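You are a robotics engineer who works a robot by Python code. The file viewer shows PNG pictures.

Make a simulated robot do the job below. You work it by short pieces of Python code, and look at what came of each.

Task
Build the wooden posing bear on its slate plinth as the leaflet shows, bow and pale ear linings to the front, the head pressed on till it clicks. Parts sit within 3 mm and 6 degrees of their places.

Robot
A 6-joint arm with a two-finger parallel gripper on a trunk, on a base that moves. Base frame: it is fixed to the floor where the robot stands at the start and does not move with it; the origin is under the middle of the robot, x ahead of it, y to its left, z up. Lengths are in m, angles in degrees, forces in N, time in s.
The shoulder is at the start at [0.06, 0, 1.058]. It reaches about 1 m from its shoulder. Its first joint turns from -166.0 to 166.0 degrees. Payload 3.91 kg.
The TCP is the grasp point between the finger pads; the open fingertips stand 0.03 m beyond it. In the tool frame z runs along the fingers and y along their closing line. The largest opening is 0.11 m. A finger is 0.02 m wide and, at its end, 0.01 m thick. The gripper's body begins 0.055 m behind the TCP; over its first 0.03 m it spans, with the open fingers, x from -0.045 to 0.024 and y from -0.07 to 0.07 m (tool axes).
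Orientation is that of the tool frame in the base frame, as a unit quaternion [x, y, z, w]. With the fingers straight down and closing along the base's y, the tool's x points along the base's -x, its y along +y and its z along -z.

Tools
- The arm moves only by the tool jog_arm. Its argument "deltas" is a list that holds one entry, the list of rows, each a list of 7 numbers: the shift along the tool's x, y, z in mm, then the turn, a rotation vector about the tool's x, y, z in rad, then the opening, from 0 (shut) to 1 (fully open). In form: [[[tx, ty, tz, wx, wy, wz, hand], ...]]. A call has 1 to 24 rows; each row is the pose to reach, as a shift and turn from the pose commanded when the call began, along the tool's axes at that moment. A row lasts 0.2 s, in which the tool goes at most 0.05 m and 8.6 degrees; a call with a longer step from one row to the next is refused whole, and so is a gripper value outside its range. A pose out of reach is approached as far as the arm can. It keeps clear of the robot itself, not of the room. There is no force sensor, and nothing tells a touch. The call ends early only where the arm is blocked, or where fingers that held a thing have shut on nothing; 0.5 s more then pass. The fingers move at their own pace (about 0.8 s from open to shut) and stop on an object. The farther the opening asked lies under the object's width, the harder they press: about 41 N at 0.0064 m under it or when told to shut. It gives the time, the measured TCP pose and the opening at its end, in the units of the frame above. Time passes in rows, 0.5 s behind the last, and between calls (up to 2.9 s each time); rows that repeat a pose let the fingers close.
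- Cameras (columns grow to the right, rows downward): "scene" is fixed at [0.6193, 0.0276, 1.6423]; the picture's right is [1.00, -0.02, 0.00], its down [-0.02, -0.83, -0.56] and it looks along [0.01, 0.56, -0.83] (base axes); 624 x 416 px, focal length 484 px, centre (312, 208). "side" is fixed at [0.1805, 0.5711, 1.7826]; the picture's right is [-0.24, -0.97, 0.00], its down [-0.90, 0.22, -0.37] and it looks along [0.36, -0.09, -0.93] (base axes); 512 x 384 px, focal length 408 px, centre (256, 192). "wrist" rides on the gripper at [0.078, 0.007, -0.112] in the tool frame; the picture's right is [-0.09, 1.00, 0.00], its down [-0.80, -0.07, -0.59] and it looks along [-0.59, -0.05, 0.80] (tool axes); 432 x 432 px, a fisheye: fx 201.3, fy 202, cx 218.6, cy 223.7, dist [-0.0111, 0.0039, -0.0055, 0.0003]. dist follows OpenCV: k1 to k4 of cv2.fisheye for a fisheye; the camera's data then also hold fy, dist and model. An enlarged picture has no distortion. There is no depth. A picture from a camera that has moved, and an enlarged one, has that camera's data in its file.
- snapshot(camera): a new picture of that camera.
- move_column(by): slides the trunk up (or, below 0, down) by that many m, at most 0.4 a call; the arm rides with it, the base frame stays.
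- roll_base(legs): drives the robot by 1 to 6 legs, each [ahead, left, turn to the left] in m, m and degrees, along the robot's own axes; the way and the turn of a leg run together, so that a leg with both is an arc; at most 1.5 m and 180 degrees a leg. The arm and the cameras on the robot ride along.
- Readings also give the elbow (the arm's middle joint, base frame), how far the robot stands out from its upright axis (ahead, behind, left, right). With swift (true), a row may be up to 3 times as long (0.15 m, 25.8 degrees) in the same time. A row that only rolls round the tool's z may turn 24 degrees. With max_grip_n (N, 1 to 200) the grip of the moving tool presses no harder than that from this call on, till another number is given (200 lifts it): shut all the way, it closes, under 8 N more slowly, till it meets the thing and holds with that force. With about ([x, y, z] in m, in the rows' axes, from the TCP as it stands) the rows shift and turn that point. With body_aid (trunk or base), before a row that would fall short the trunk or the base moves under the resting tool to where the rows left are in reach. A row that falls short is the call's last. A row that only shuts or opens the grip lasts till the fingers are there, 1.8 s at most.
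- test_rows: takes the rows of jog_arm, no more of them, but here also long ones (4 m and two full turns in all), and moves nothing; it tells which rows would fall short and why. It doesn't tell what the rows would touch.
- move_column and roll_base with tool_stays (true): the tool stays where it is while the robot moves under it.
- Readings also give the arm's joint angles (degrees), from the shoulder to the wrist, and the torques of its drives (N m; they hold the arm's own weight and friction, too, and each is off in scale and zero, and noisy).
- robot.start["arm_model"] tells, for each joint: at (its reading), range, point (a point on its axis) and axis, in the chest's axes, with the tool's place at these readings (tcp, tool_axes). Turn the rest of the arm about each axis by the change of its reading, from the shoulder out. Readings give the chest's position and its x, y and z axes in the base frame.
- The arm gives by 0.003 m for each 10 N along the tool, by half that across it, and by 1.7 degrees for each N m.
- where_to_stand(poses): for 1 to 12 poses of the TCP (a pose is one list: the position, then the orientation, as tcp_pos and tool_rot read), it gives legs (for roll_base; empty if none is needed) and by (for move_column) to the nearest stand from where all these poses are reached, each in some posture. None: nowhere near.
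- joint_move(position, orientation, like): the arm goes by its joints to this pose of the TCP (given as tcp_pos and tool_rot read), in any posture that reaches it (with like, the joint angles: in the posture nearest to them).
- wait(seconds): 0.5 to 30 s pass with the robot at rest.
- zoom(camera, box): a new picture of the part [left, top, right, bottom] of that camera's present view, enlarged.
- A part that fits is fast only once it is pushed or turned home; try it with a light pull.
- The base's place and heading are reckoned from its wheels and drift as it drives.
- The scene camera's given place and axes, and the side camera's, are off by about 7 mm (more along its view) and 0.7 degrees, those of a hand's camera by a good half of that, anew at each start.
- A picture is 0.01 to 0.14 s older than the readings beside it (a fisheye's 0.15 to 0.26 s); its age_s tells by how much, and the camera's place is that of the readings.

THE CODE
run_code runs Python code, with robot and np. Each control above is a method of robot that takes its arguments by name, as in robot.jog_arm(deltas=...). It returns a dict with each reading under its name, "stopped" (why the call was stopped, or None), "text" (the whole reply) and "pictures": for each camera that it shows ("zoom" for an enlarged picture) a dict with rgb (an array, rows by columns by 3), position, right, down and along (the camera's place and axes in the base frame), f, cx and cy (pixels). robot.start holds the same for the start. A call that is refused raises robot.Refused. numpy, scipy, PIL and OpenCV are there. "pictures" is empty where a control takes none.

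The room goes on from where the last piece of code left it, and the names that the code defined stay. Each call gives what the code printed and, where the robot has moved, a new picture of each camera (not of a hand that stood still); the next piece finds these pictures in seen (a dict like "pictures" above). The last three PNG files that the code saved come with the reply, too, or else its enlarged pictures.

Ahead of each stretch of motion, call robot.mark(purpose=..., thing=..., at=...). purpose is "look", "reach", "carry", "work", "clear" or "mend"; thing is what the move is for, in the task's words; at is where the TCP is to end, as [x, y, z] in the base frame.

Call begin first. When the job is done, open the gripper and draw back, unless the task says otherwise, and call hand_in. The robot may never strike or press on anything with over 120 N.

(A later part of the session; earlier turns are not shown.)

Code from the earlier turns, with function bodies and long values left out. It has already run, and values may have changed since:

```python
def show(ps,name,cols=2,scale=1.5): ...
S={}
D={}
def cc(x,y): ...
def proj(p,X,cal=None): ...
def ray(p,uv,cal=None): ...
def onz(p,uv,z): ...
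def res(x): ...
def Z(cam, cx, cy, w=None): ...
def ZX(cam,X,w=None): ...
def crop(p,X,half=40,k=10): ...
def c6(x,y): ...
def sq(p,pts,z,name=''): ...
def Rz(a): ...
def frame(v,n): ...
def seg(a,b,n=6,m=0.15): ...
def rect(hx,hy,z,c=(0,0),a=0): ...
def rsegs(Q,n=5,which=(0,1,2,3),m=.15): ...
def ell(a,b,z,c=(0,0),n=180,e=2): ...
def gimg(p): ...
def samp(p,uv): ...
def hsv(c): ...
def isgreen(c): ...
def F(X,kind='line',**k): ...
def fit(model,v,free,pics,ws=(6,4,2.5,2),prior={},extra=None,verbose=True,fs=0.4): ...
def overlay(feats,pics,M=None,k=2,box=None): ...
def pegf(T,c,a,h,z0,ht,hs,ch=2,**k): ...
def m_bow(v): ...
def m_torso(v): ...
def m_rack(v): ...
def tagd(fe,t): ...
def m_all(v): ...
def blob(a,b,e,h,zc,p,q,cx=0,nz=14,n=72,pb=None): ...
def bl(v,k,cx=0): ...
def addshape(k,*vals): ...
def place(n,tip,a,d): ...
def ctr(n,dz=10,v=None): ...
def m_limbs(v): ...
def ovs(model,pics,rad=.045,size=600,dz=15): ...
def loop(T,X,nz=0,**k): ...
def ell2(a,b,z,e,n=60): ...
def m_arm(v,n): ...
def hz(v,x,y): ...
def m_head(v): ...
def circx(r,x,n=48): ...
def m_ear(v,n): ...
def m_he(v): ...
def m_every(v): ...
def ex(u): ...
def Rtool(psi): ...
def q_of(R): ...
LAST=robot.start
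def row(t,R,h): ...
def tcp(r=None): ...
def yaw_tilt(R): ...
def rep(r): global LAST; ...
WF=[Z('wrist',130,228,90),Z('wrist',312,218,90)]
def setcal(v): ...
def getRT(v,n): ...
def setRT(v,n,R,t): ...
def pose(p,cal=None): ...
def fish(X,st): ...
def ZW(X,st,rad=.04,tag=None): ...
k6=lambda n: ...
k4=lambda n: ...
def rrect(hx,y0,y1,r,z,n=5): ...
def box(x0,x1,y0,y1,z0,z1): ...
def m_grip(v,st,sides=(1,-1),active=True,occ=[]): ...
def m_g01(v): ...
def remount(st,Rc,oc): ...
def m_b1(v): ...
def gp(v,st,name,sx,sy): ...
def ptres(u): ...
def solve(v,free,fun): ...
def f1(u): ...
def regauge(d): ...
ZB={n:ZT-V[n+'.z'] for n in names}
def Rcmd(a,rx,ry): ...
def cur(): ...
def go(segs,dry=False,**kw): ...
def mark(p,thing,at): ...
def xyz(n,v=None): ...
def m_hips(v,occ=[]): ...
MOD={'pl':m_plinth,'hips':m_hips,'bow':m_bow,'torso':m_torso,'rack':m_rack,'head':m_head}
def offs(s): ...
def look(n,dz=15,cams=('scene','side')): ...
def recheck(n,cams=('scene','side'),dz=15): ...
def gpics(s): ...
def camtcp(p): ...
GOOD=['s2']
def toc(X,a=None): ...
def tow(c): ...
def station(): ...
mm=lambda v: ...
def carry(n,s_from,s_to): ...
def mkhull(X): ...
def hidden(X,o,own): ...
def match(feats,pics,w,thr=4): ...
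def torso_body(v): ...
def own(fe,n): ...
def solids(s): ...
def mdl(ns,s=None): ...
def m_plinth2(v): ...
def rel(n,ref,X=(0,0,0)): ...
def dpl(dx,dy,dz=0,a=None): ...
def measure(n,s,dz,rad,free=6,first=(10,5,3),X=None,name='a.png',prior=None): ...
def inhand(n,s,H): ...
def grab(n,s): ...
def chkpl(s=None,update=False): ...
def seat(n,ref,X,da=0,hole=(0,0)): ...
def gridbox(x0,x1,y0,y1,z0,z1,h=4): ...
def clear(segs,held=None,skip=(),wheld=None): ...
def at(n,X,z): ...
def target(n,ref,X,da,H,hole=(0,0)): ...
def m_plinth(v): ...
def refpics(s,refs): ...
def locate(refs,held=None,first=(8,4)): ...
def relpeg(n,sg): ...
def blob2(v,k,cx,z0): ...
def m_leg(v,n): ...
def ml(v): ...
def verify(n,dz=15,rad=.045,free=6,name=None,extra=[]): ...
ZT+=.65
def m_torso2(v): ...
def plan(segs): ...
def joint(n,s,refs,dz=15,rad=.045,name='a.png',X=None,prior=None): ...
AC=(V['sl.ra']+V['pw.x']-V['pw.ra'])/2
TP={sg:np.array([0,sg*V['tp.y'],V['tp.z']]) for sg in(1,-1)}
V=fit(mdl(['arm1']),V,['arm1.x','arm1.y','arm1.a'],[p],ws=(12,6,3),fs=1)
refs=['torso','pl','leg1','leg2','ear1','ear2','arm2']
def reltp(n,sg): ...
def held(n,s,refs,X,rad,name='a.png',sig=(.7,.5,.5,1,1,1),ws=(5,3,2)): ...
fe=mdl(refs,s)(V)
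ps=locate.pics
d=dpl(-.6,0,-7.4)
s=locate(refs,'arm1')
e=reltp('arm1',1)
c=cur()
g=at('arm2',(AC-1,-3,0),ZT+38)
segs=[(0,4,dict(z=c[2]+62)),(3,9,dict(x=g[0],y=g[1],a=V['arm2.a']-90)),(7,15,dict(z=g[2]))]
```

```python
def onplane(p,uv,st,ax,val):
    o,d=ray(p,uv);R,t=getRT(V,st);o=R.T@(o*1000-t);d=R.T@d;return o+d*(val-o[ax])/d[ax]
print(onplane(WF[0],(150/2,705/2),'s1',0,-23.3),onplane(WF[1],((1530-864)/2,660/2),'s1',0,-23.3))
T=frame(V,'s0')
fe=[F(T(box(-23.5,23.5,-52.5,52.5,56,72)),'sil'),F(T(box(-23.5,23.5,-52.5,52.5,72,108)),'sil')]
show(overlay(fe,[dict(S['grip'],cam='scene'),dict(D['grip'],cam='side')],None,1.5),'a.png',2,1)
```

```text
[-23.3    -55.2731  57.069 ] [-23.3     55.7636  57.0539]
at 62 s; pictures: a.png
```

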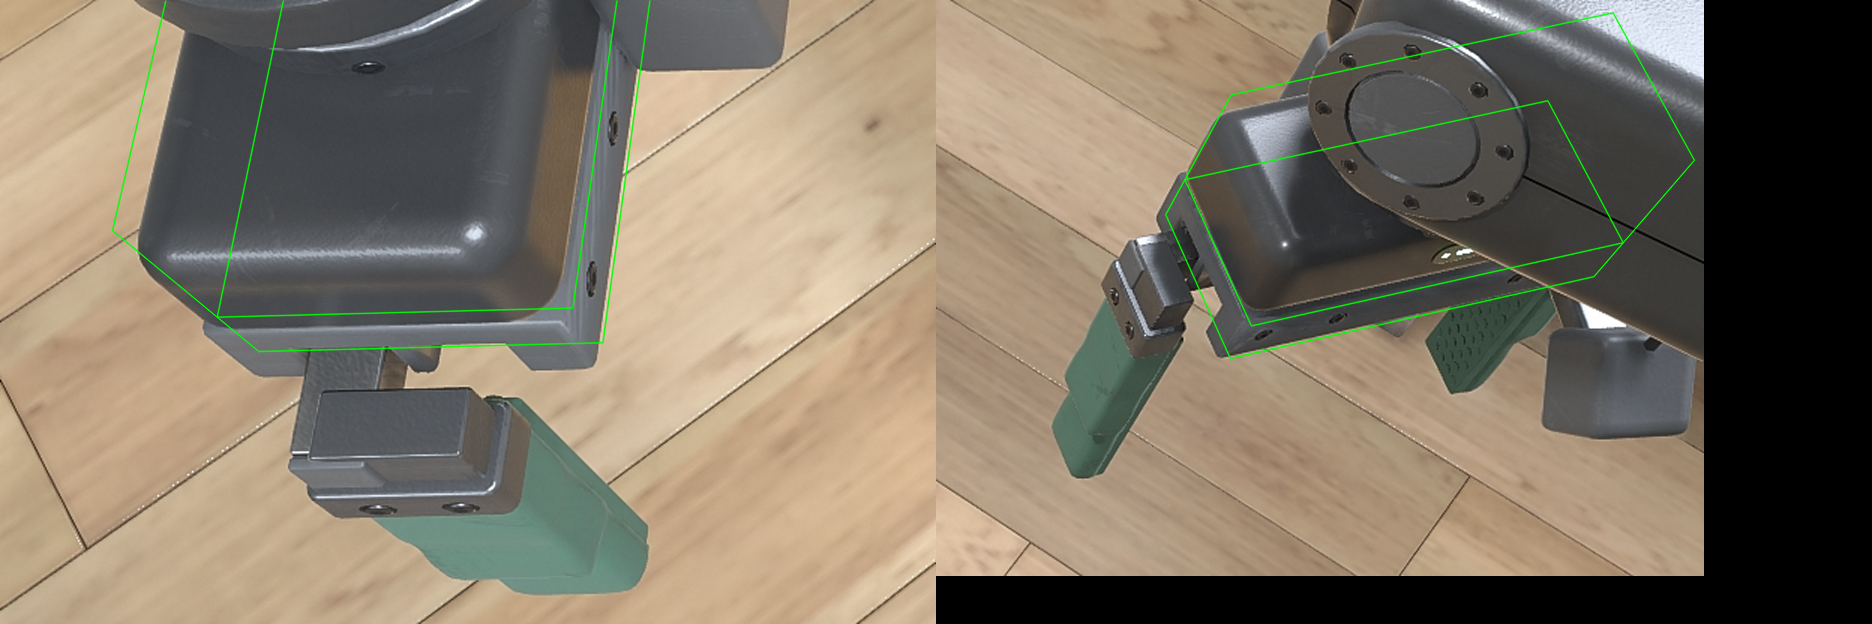

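```python
BODY=np.r_[gridbox(-25,25,-57,57,56,110,9),gridbox(25,45,-25,25,75,120,9),gridbox(-42,42,-42,42,108,150,14),gridbox(-100,-60,-10,25,98,140,12)]
GOOD.append(s)
g=at('arm2',(AC-.5,-3,0),ZT+38.5)
segs=[(0,4,dict(z=c[2]+62)),(3,9,dict(x=g[0],y=g[1],a=V['arm2.a']-90)),(7,16,dict(z=g[2]))]
clear(segs)
mark('reach','second arm',g)
go(segs)
refs=['arm2','pl','ear1','ear2','torso']
s=locate(refs,first=(10,6,3))
print('arm in hand',rel('arm2',s,(AC,0,ZB['arm2'])))
chkpl();u=verify('arm1',10,name='a.png');u2=verify('torso')
fe=mdl(['arm2'],s)(V);ps=locate.pics[:1]+locate.pics[-2:]
show(overlay(fe,ps,match(fe,ps,2),box=(frame(V,'arm2')((AC,0,10)),.05,600)),'b.png',3,1)
```

```text
clearances {('hand', 'torso'): (7.1, 0.0), ('hand', 'leg2'): (11.9, 0.0), ('hand', 'arm1'): (6.0, 1.0), ('hand', 'hips'): (11.1, 13.25), ('hand', 'plinth'): (4.9, 16.0), ('hand', 'arm2'): (5.4, 16.0), ('hand', 'table'): (8.2, 16.0)}
rows 16 max step 29.6 3.2
t 65.5 stopped None tcp [689.9 589.4 856. ] yaw,tilt [127.95   0.26  -0.  ] err [-2.6 -2.6  0.2] w 0.0689 
  q [-33.8, 61.4, 0.0, 63.2, 0.0, 55.6, -94.2] tau [-0.06, -35.03, 1.03, -8.9, -0.71, -0.25, 0.22] chest [0.0784, 0.2997, 1.0579]
n 862 med 0.37 s25.x=692.13(0.03) s25.y=593.15(0.03) s25.z=853.49(0.05) s25.a=128.11(0.01) s25.rx=0.06(0.03) s25.ry=0.19(0.03) s25.w=68.32(0.04)
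s25 true-cmd [-0.37  1.17 -2.34  0.06  0.06  0.19] true-read [ 2.23  3.75 -2.51  0.16 -0.2   0.19]
arm in hand [ -3.65  -0.5  -38.94  89.94  -0.19   0.06]
plinth moved [-0.02  0.03  0.    0.03] n 110
arm1 vs seat [-0.13 -0.1  -0.62 -0.5   1.28 -0.76] n 204
torso vs seat [ 0.27 -0.19 -0.72  0.28 -0.1   0.04] n 190
at 66 s; pictures: scene, wrist, side, a.png, b.png
```

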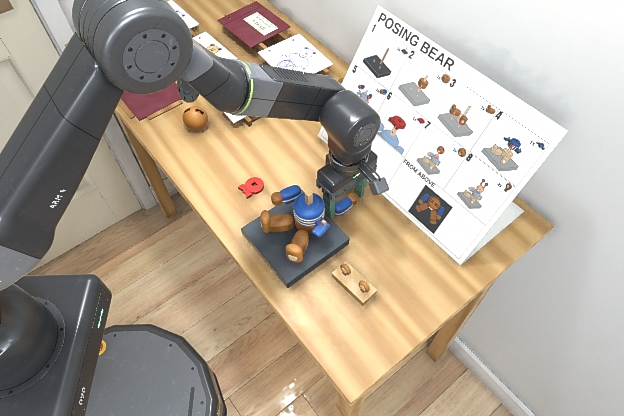

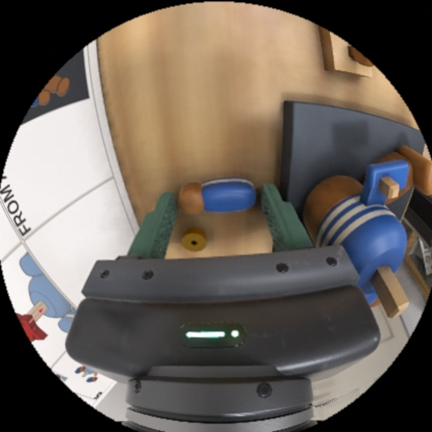

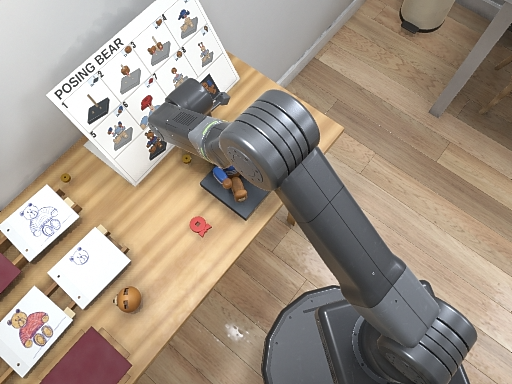

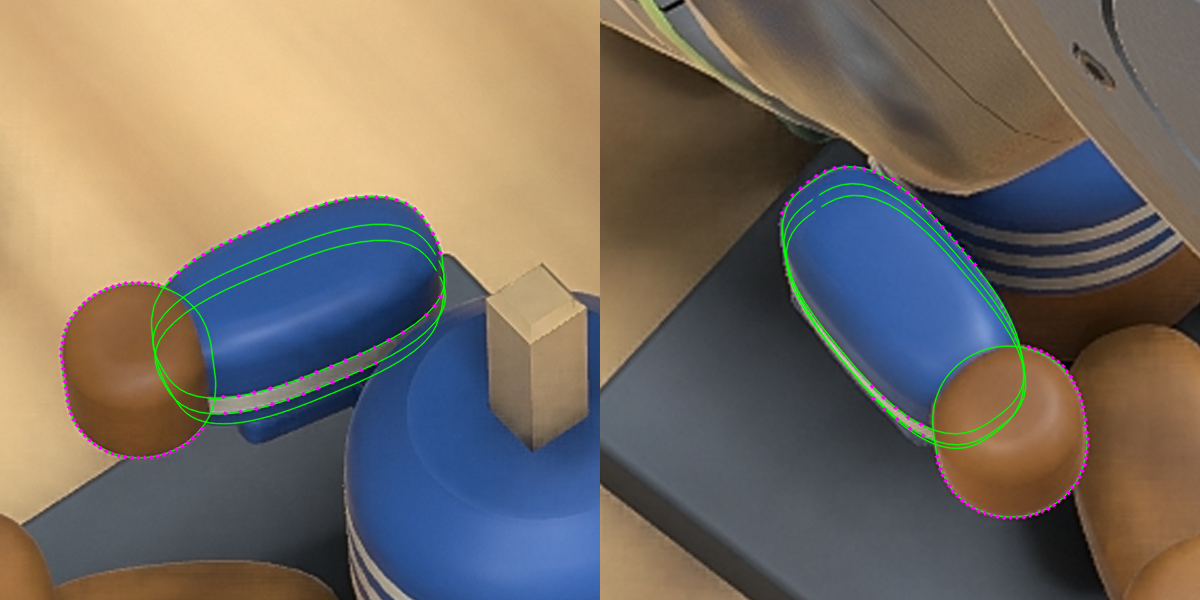

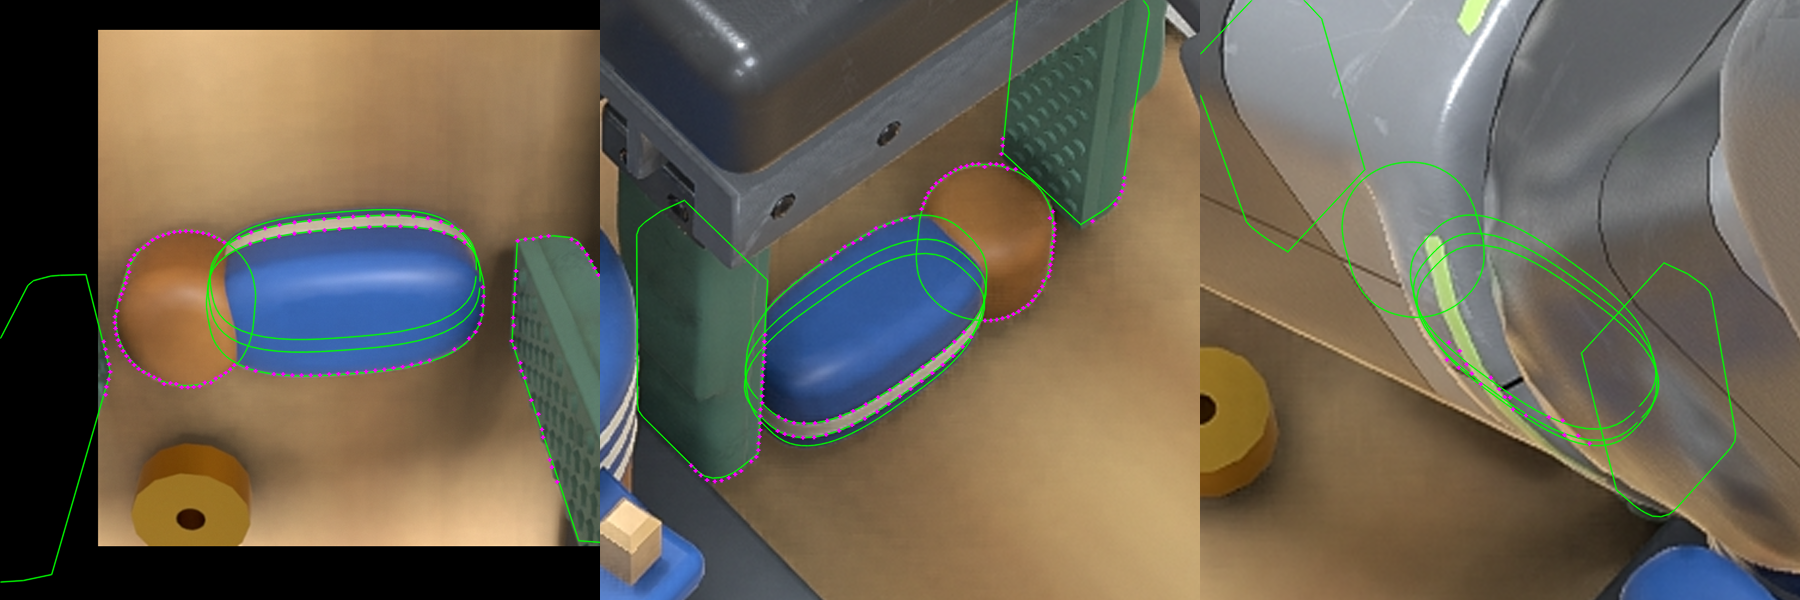

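```python
for k in k6('arm1'): V[k]=u[k]
for k in k4('torso'): V[k]=u2[k]
GOOD.append(s);H=grab('arm2',s);H[1][1]+=.5;H=(Rz(89.95),H[1])
go([(0,1,dict(w=0))],max_grip_n=20)
s=station();inhand('arm2',s,H)
p=ZW(frame(V,'arm2')((AC,0,10)),s,.042,'arm2');solids(s)
V=fit(mdl(['arm2']),V,['arm2.x','arm2.y','arm2.a'],[p],ws=(12,6,3),fs=1)
x=rel('arm2',s,(AC,0,ZB['arm2']));print('arm in hand',x)
assert abs(x[3]-90)<3 and LAST['width']>.055
H=grab('arm2',s);AH=(10.0,0)
g=target('arm2','torso',TP[-1]+[0,-.3,V['tp.h']+6],12,H,AH);print(g)
segs=[(0,7,dict(z=g[2]+52)),(4,21,dict(x=g[0],y=g[1])),(2,24,dict(a=g[3],trap=2)),(19,24,dict(z=g[2]+22))]
clear(segs+[(24,30,dict(z=g[2]))],'arm2',wheld=58)
```

```text
rows 1 max step 0.0 0.0
t 66.8 stopped None tcp [689.7 589.2 856.3] yaw,tilt [127.95  -0.1   -0.05] err [-2.8 -2.8  0.5] w 0.058 
  q [-33.8, 61.3, 0.0, 63.5, 0.1, 55.0, -94.2] tau [-0.4, -34.31, 0.96, -9.17, -0.74, -0.19, 0.14] chest [0.0784, 0.2996, 1.0579]
n 111 med 0.56 arm2.x=688.15(0.06) arm2.y=586.50(0.05) arm2.a=218.37(0.12)
arm in hand [ -2.68  -0.13 -38.95  90.32   0.     0.  ]
[636.7958 488.2269 946.594  -40.7941   0.       0.    ]
clearances {('hand', 'table'): (8.5, 0.0), ('hand', 'plinth'): (5.3, 0.0), ('hand', 'torso'): (8.9, 0.0), ('held', 'table'): (2.1, 0.0), ('held', 'torso'): (6.5, 30.0)}
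at 67 s; pictures: scene, wrist, side, 451_zoom.png
```

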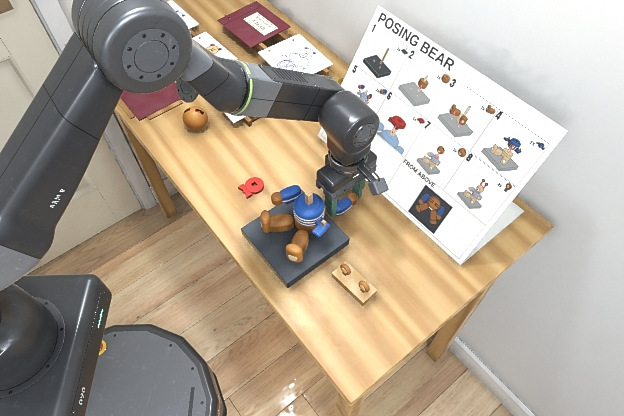

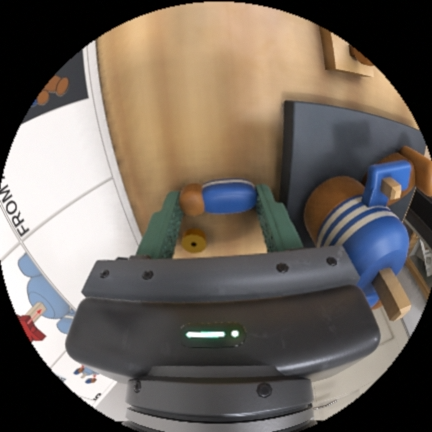

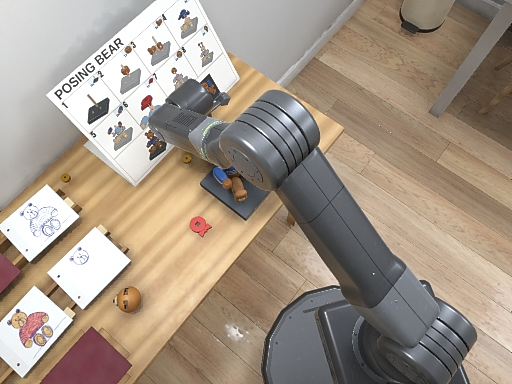

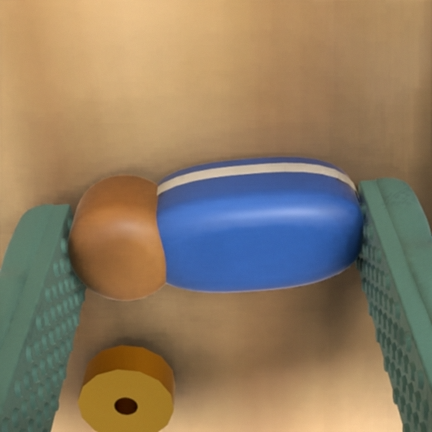

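```python
mark('carry','second arm onto its shoulder peg',g-[0,0,17,0,0,0])
go(segs)
go([(0,3,dict(z=g[2]+4)),(0,6,dict(z=g[2]))])
refs=['torso','pl','leg1','leg2','arm1','bow']
s=locate(refs,'arm2');held('arm2',s,refs,(AC,0,10),.042,sig=(1,.5,1,1,1,1));e=reltp('arm2',-1)
```

```text
rows 24 max step 31.8 8.4
t 72.1 stopped None tcp [634.5 486.3 968.7] yaw,tilt [-40.6   -0.32  -0.12] err [-2.3 -1.9  0.1] w 0.058 
  q [-27.8, 42.1, 0.0, 80.4, -0.3, 57.6, 68.4] tau [0.13, -27.69, 0.6, -9.53, -0.8, -0.25, 0.07] chest [0.0782, 0.2992, 1.0579]
rows 6 max step 9.7 0.0
t 73.8 stopped None tcp [635.4 486.6 947.1] yaw,tilt [-40.96  -0.17  -0.19] err [-1.4 -1.6  0.5] w 0.058 
  q [-27.8, 44.1, 0.0, 81.1, -0.3, 54.9, 68.9] tau [0.3, -28.4, 1.04, -9.05, -0.73, -0.17, 0.08] chest [0.0781, 0.2992, 1.0579]
n 1664 med 0.27 s27.x=636.92(0.01) s27.y=488.06(0.01) s27.z=944.05(0.02) s27.a=-40.90(0.01) s27.rx=-0.27(0.01) s27.ry=-0.11(0.01) s27.w=56.87(0.06)
s27 true-cmd [ 0.13 -0.17 -2.54 -0.11 -0.27 -0.11] true-read [ 1.52  1.46 -3.05  0.06 -0.09  0.08]
n 2462 med 0.25 s27.x=636.93(0.02) s27.y=488.06(0.01) s27.z=944.04(0.03) s27.a=-40.90(0.01) s27.rx=-0.28(0.01) s27.ry=-0.11(0.01) arm2.x=638.98(0.05) arm2.y=495.42(0.06) arm2.z=908.61(0.07) arm2.a=49.29(0.14) arm2.rx=0.37(0.27) arm2.ry=0.71(0.22)
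s27 true-cmd [ 0.14 -0.16 -2.55 -0.11 -0.28 -0.11] true-read [ 1.53  1.46 -3.06  0.06 -0.1   0.07]
vs peg [-0.42    0.064  17.3248 -0.24    0.37    0.71  ] in hand [ -3.33  -0.37 -37.8   90.19   0.48   0.43]
at 74 s; pictures: scene, wrist, side, a.png
```

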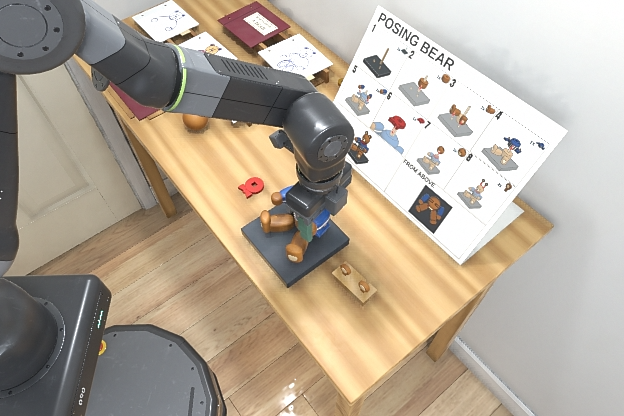

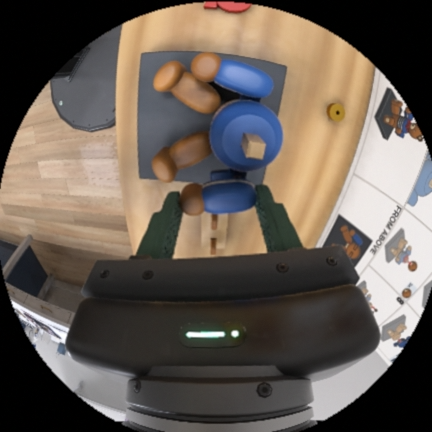

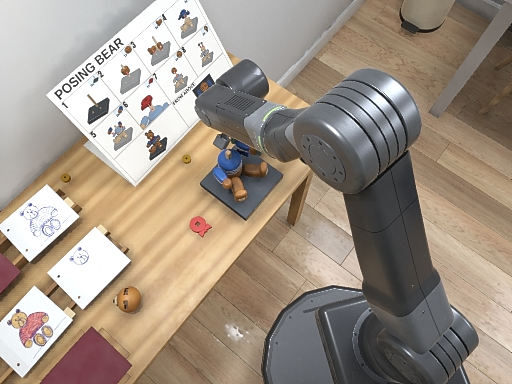

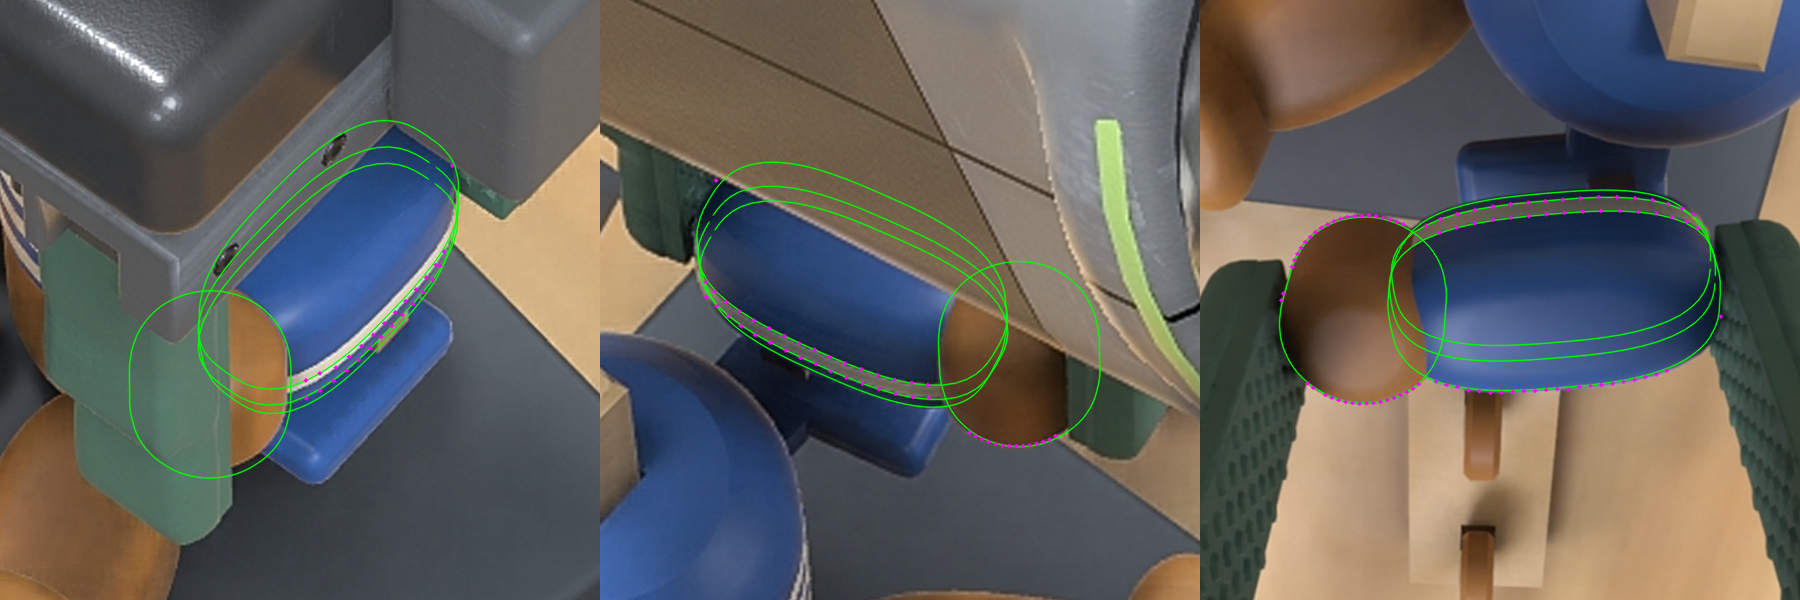

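```python
H=grab('arm2',s);H[1][0]-=.7;H[1][2]+=1.4
held('arm2',s,refs,(AC,0,10),.042,sig=(1,.5,1,1,1,1),ws=(3,2,2));e=reltp('arm2',-1)
u2=verify('torso',extra=[p for p in locate.pics if p['tag']=='torso'])
```

```text
n 2476 med 0.24 s27.x=636.92(0.02) s27.y=488.06(0.01) s27.z=944.07(0.03) s27.a=-40.91(0.01) s27.rx=-0.28(0.01) s27.ry=-0.12(0.01) arm2.x=638.70(0.04) arm2.y=496.05(0.05) arm2.z=909.91(0.05) arm2.a=49.13(0.09) arm2.rx=0.23(0.25) arm2.ry=0.44(0.15)
s27 true-cmd [ 0.13 -0.17 -2.52 -0.11 -0.28 -0.12] true-read [ 1.52  1.46 -3.03  0.06 -0.1   0.07]
vs peg [-0.24    0.704  18.6648 -0.4     0.23    0.44  ] in hand [ -3.97  -0.06 -36.56  90.04   0.35   0.16]
torso vs seat [-0.02  0.01  0.12 -0.29 -0.06  0.  ] n 146
at 74 s; pictures: a.png
```

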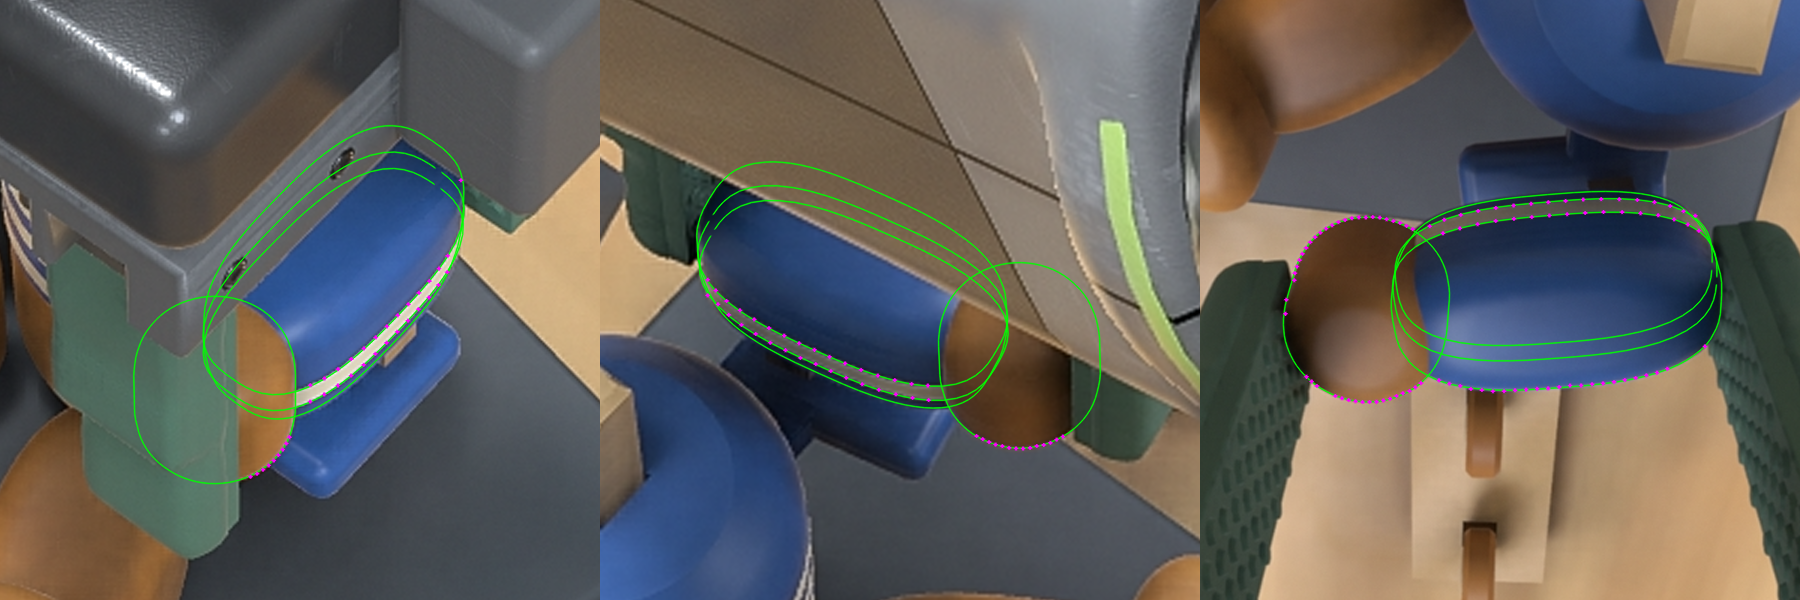

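```python
GOOD.append(s);H=grab('arm2',s)
c=cur();d=dpl(.05,-.65,-18.8)
go([(0,2,dict(x=c[0]+d[0],y=c[1]+d[1],a=c[3]+.2)),(0,8,dict(z=c[2]+d[2]))])
s=locate(refs,'arm2');held('arm2',s,refs,(AC,0,10),.042,ws=(3,2));e=reltp('arm2',-1)
assert abs(e[2])<1.5
GOOD.append(s)
c=cur();mark('clear','second arm',c)
go([(0,1,dict(w=69))])
recheck('bow')
g=at('bow',(0,0,0),ZT+32.5)
segs=[(0,4,dict(z=c[2]+64)),(3,13,dict(x=g[0],y=g[1])),(3,15,dict(a=V['bow.a'],trap=2)),(6,10,dict(w=52)),(9,17,dict(z=g[2]+4)),(14,19,dict(z=g[2]))]
clear(segs)
```

```text
rows 8 max step 3.5 0.1
t 75.5 stopped None tcp [636.2 486.4 928.3] yaw,tilt [-40.6   -0.15   0.07] err [-1.  -1.3  0.2] w 0.058 
  q [-27.7, 45.8, 0.0, 81.7, 0.0, 52.7, 68.2] tau [0.21, -28.06, 0.73, -8.54, -0.72, -0.2, 0.11] chest [0.0782, 0.2992, 1.0579]
n 1873 med 0.28 s28.x=637.22(0.01) s28.y=487.56(0.01) s28.z=927.52(0.03) s28.a=-40.55(0.01) s28.rx=-0.17(0.01) s28.ry=0.01(0.01) s28.w=57.05(0.05)
s28 true-cmd [ 0.   -0.19 -0.53  0.05 -0.17  0.01] true-read [ 1.02  1.16 -0.78  0.05 -0.02 -0.05]
n 2626 med 0.28 s28.x=637.25(0.02) s28.y=487.57(0.01) s28.z=927.53(0.03) s28.a=-40.54(0.01) s28.rx=-0.17(0.01) s28.ry=0.01(0.02) arm2.x=639.03(0.05) arm2.y=495.41(0.05) arm2.z=892.77(0.05) arm2.a=49.67(0.09) arm2.rx=0.55(0.26) arm2.ry=0.17(0.16)
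s28 true-cmd [ 0.02 -0.18 -0.53  0.06 -0.17  0.01] true-read [ 1.05  1.17 -0.77  0.07 -0.02 -0.06]
vs peg [-0.38    0.104   1.5748  0.15    0.55    0.17  ] in hand [ -3.73  -0.2  -37.2   90.21   0.54   0.  ]
Traceback (most recent call last):
  File "code58", line 6, in <module>
    assert abs(e[2])<1.5
           ^^^^^^^^^^^^^
AssertionError
at 76 s; pictures: scene, wrist, side, a.png
```

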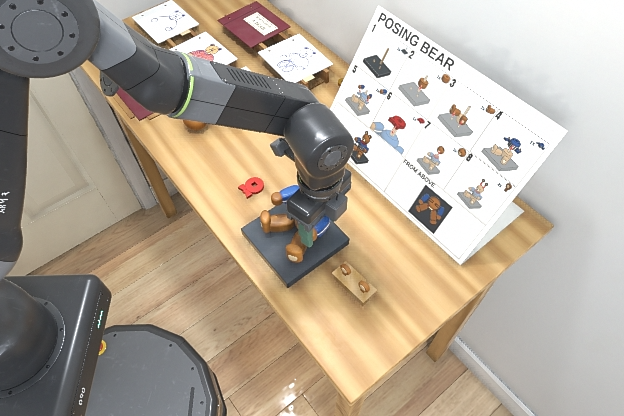

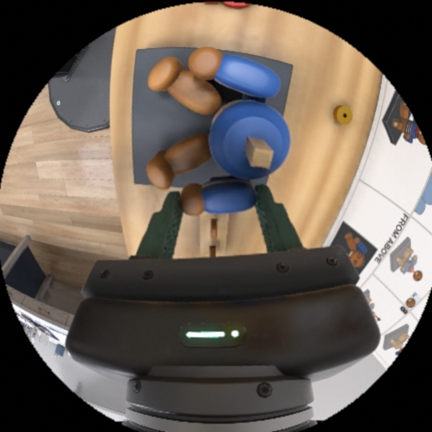

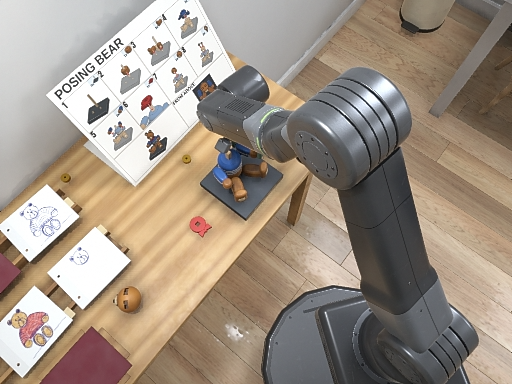

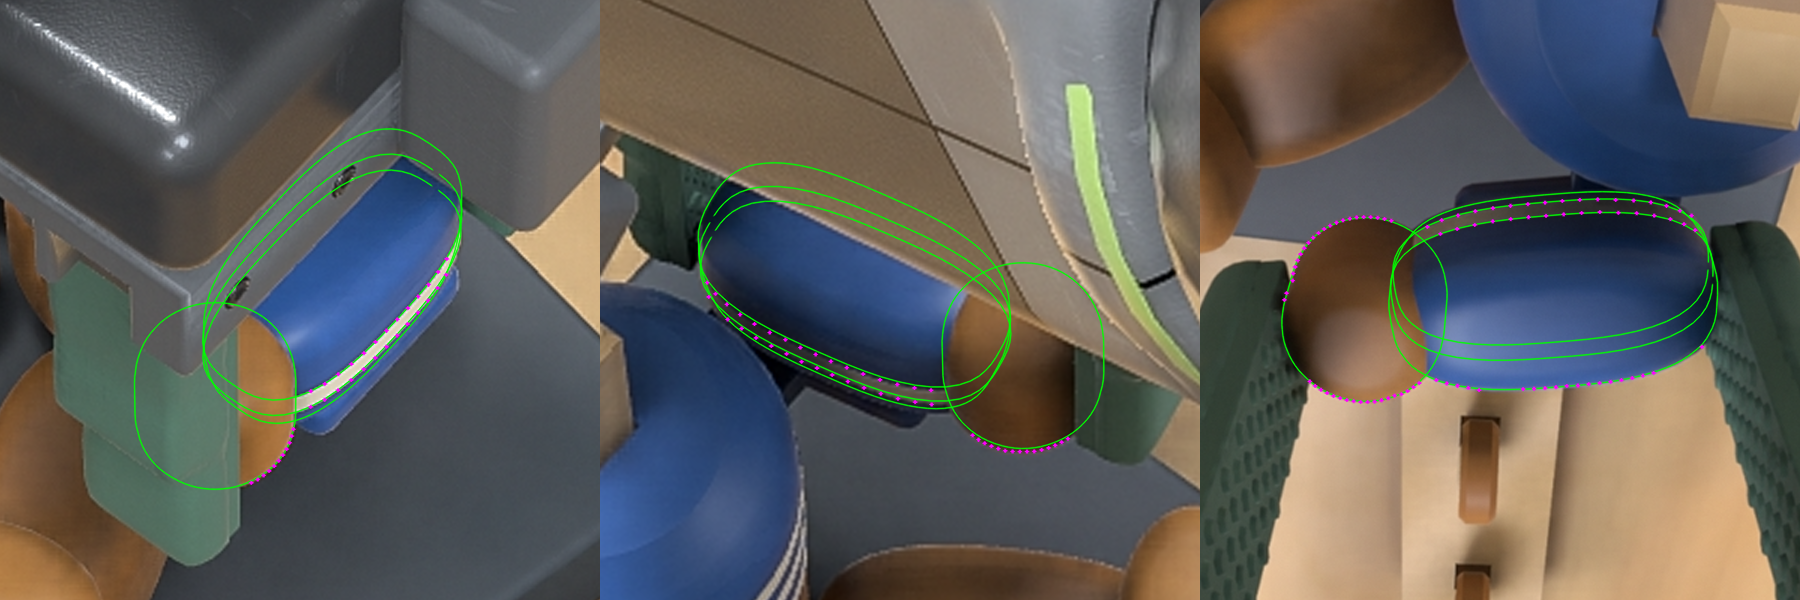

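```python
c=cur();mark('clear','second arm',c)
go([(0,1,dict(w=69))])
V['arm2.z']-=1.5
s=locate(refs);u=verify('arm2',10,extra=[ZW(ctr('arm2',10),s,.045,'arm2')])
for k in k6('arm2'): V[k]=u[k]
e=reltp('arm2',-1);GOOD.append(s)
recheck('bow')
for s_ in GOOD: offs(s_)
g=at('bow',(0,0,0),ZT+33);print(g)
segs=[(0,4,dict(z=c[2]+64)),(3,13,dict(x=g[0],y=g[1])),(3,15,dict(a=V['bow.a'],trap=2)),(6,10,dict(w=52)),(9,17,dict(z=g[2]+4)),(14,19,dict(z=g[2]))]
clear(segs)
```

```text
rows 1 max step 0.0 0.0
t 76.3 stopped None tcp [636.1 486.1 928.4] yaw,tilt [-40.5   -0.29   0.14] err [-1.1 -1.6  0.3] w 0.069 
  q [-27.6, 45.8, 0.0, 81.7, 0.0, 52.7, 68.2] tau [-0.09, -27.97, 1.08, -9.29, -0.73, -0.14, 0.23] chest [0.0781, 0.2992, 1.0579]
n 1862 med 0.3 s29.x=637.02(0.01) s29.y=487.14(0.01) s29.z=925.80(0.02) s29.a=-40.42(0.01) s29.rx=-0.19(0.01) s29.ry=0.04(0.01) s29.w=68.18(0.05)
s29 true-cmd [-0.2  -0.61 -2.25  0.18 -0.19  0.04] true-read [ 0.92  1.04 -2.6   0.08  0.1  -0.1 ]
arm2 vs seat [-0.26 -0.1  -0.5  -0.09 -0.25 -0.65] n 219
vs peg [-0.6     0.154  -0.3152  0.05    0.3    -0.47  ] in hand [ -3.95   0.09 -37.55  89.99   0.26  -0.66]
bow n 141 [ 0.01 -0.01  0.    0.22]
s2 true-cmd [ 3.13 -0.44 -4.84 -0.09  0.16  0.12] true-read [ 4.5   0.97 -4.32  0.18  0.26  0.08]
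s3 true-cmd [ 2.11 -2.14 -2.64 -0.22  0.24  0.19] true-read [ 2.78 -0.57 -3.94  0.01  0.04  0.03]
s4 true-cmd [-0.24  1.38 -1.47  0.27  0.02 -0.06] true-read [ 0.99  2.29 -3.02 -0.04  0.02 -0.06]
s5 true-cmd [-0.32  0.85 -1.06  0.    0.03  0.  ] true-read [ 1.63  2.24 -2.64 -0.04  0.21 -0.18]
s6 true-cmd [-0.37  0.54 -0.48 -0.12 -0.02 -0.  ] true-read [ 1.2   1.94 -3.06 -0.06  0.09 -0.04]
s7 true-cmd [-0.59 -2.57 -2.05  0.04  0.03 -0.23] true-read [-0.3  -0.51 -3.83  0.09 -0.14 -0.42]
s9 true-cmd [-0.32 -0.04 -2.3  -0.01  0.34  0.15] true-read [ 0.81  1.46 -3.46  0.18  0.05 -0.07]
s10 true-cmd [-0.42 -0.33 -3.52 -0.15  0.29  0.06] true-read [ 1.5   1.54 -2.43  0.15  0.06 -0.06]
s12 true-cmd [-2.97  3.06 -3.68  0.33 -0.01  0.19] true-read [-1.7   4.09 -4.22  0.1  -0.05 -0.28]
s13 true-cmd [-0.86  0.43 -2.46  0.27 -0.01 -0.09] true-read [ 1.24  2.87 -2.74  0.14  0.22 -0.1 ]
s15 true-cmd [ 0.47  4.34 -3.72 -0.16  0.15  0.09] true-read [ 0.66  5.6  -3.79 -0.28 -0.03 -0.09]
s17 true-cmd [-0.14  0.4  -1.95 -0.13  0.16 -0.2 ] true-read [ 0.86  1.54 -2.55  0.09 -0.1  -0.2 ]
s18 true-cmd [-0.2   0.1  -2.25 -0.21  0.25 -0.17] true-read [ 1.07  1.48 -2.07  0.21  0.05 -0.02]
s19 true-cmd [ 0.47 -2.86 -2.1   0.27  0.22 -0.01] true-read [ 2.98 -1.6  -3.78  0.22  0.25  0.15]
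s23 true-cmd [-0.56  0.72 -1.79  0.09  0.21  0.11] true-read [ 1.21  1.96 -3.16 -0.01  0.11  0.05]
s24 true-cmd [-0.7  -0.03 -1.76  0.09  0.15  0.05] true-read [-0.2   2.64 -2.93 -0.01  0.05 -0.01]
s25 true-cmd [-0.37  1.17 -2.34  0.06  0.06  0.19] true-read [ 2.23  3.75 -2.51  0.16 -0.2   0.19]
s27 true-cmd [ 0.13 -0.17 -2.52 -0.11 -0.28 -0.12] true-read [ 1.52  1.46 -3.03  0.06 -0.1   0.07]
s29 true-cmd [-0.2  -0.61 -2.25  0.18 -0.19  0.04] true-read [ 0.92  1.04 -2.6   0.08  0.1  -0.1 ]
[506.6861 645.846  850.6559]
clearances {('hand', 'torso'): (8.1, 0.0), ('hand', 'leg1'): (12.0, 0.0), ('hand', 'arm2'): (5.7, 0.25), ('hand', 'bow'): (7.5, 19.0), ('hand', 'table'): (2.7, 19.0)}
at 76 s; pictures: scene, wrist, side, 499_zoom.png, 500_zoom.png, 501_zoom.png
```

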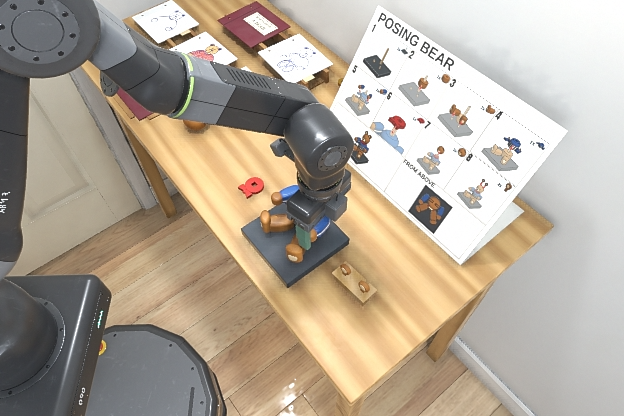

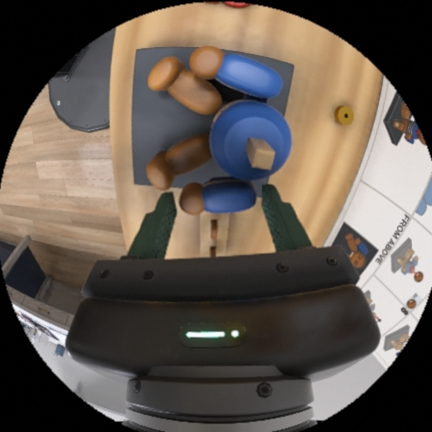

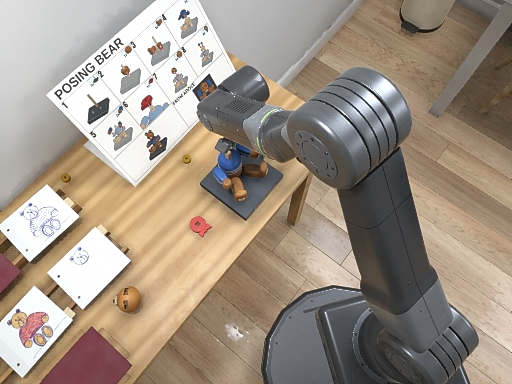

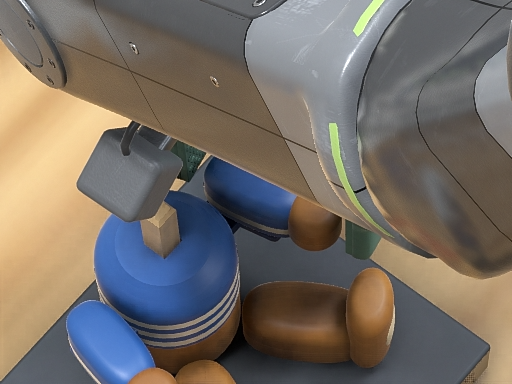

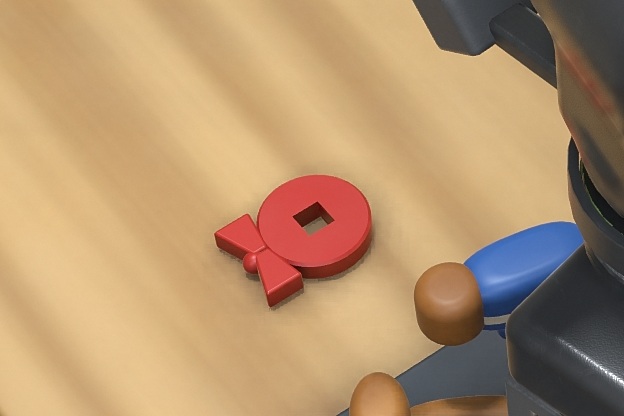

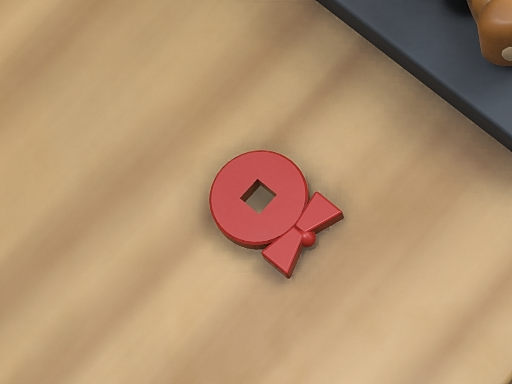

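```python
mark('reach','bow',g)
go(segs)
def m_bow(v):
    T=frame(v,'bow');h=v['bow.h'];r=v['bow.r']
    fe=[F(T(s)) for s in rsegs(rect(v['hole'],v['hole'],h),10)]
    fe.append(F(T(np.r_[ell(r-.5,r-.5,h),ell(r,r,h-.5),ell(r,r,.5),ell(r-.5,r-.5,0)]),'sil',col='red',occ=['wing'],name='bow'))
    fe.append(F(T(np.r_[rect(7,18,0,(-25,0)),rect(7,18,9,(-25,0))]),'hid',name='wing'))
    return fe
MOD['bow']=m_bow
s=locate(['bow','pl','leg2','head'],first=(10,6,3))
print('bow in hand',rel('bow',s,(0,0,ZB['bow'])))
chkpl();u=verify('arm2',10,name='a.png');u2=verify('torso');u3=verify('arm1',10)
fe=mdl(['bow'],s)(V);ps=locate.pics[:1]+locate.pics[-2:]
show(overlay(fe,ps,match(fe,ps,2),box=(ctr('bow',5),.045,600)),'b.png',3,1)
```

```text
rows 19 max step 31.7 7.7
t 80.4 stopped None tcp [503.4 643.9 851.3] yaw,tilt [36.36  0.18  0.18] err [-3.3 -1.9  0.6] w 0.0521 
  q [-50.5, 51.6, 0.0, 88.2, 0.2, 40.3, 13.8] tau [-0.36, -28.37, 0.81, -6.85, -0.64, -0.21, 0.23] chest [0.0776, 0.2999, 1.0579]
n 789 med 0.35 s30.x=504.87(0.02) s30.y=646.98(0.02) s30.z=848.00(0.03) s30.a=36.52(0.01) s30.rx=0.10(0.01) s30.ry=0.05(0.03) s30.w=51.92(0.04)
s30 true-cmd [-1.81  1.14 -2.66 -0.11  0.1   0.05] true-read [ 1.47  3.08 -3.3   0.15 -0.08 -0.13]
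bow in hand [  0.55   0.45 -33.43   0.11  -0.1   -0.05]
plinth moved [-0.03 -0.03  0.   -0.  ] n 85
arm2 vs seat [-0.09 -2.99  4.33  0.28 -1.7   1.19] n 111
torso vs seat [-0.13  0.01  0.14 -0.98  0.11 -0.03] n 103
arm1 vs seat [ 0.32  0.42 -0.68 -0.83 -1.27 -0.83] n 114
at 80 s; pictures: scene, wrist, side, a.png, b.png
```

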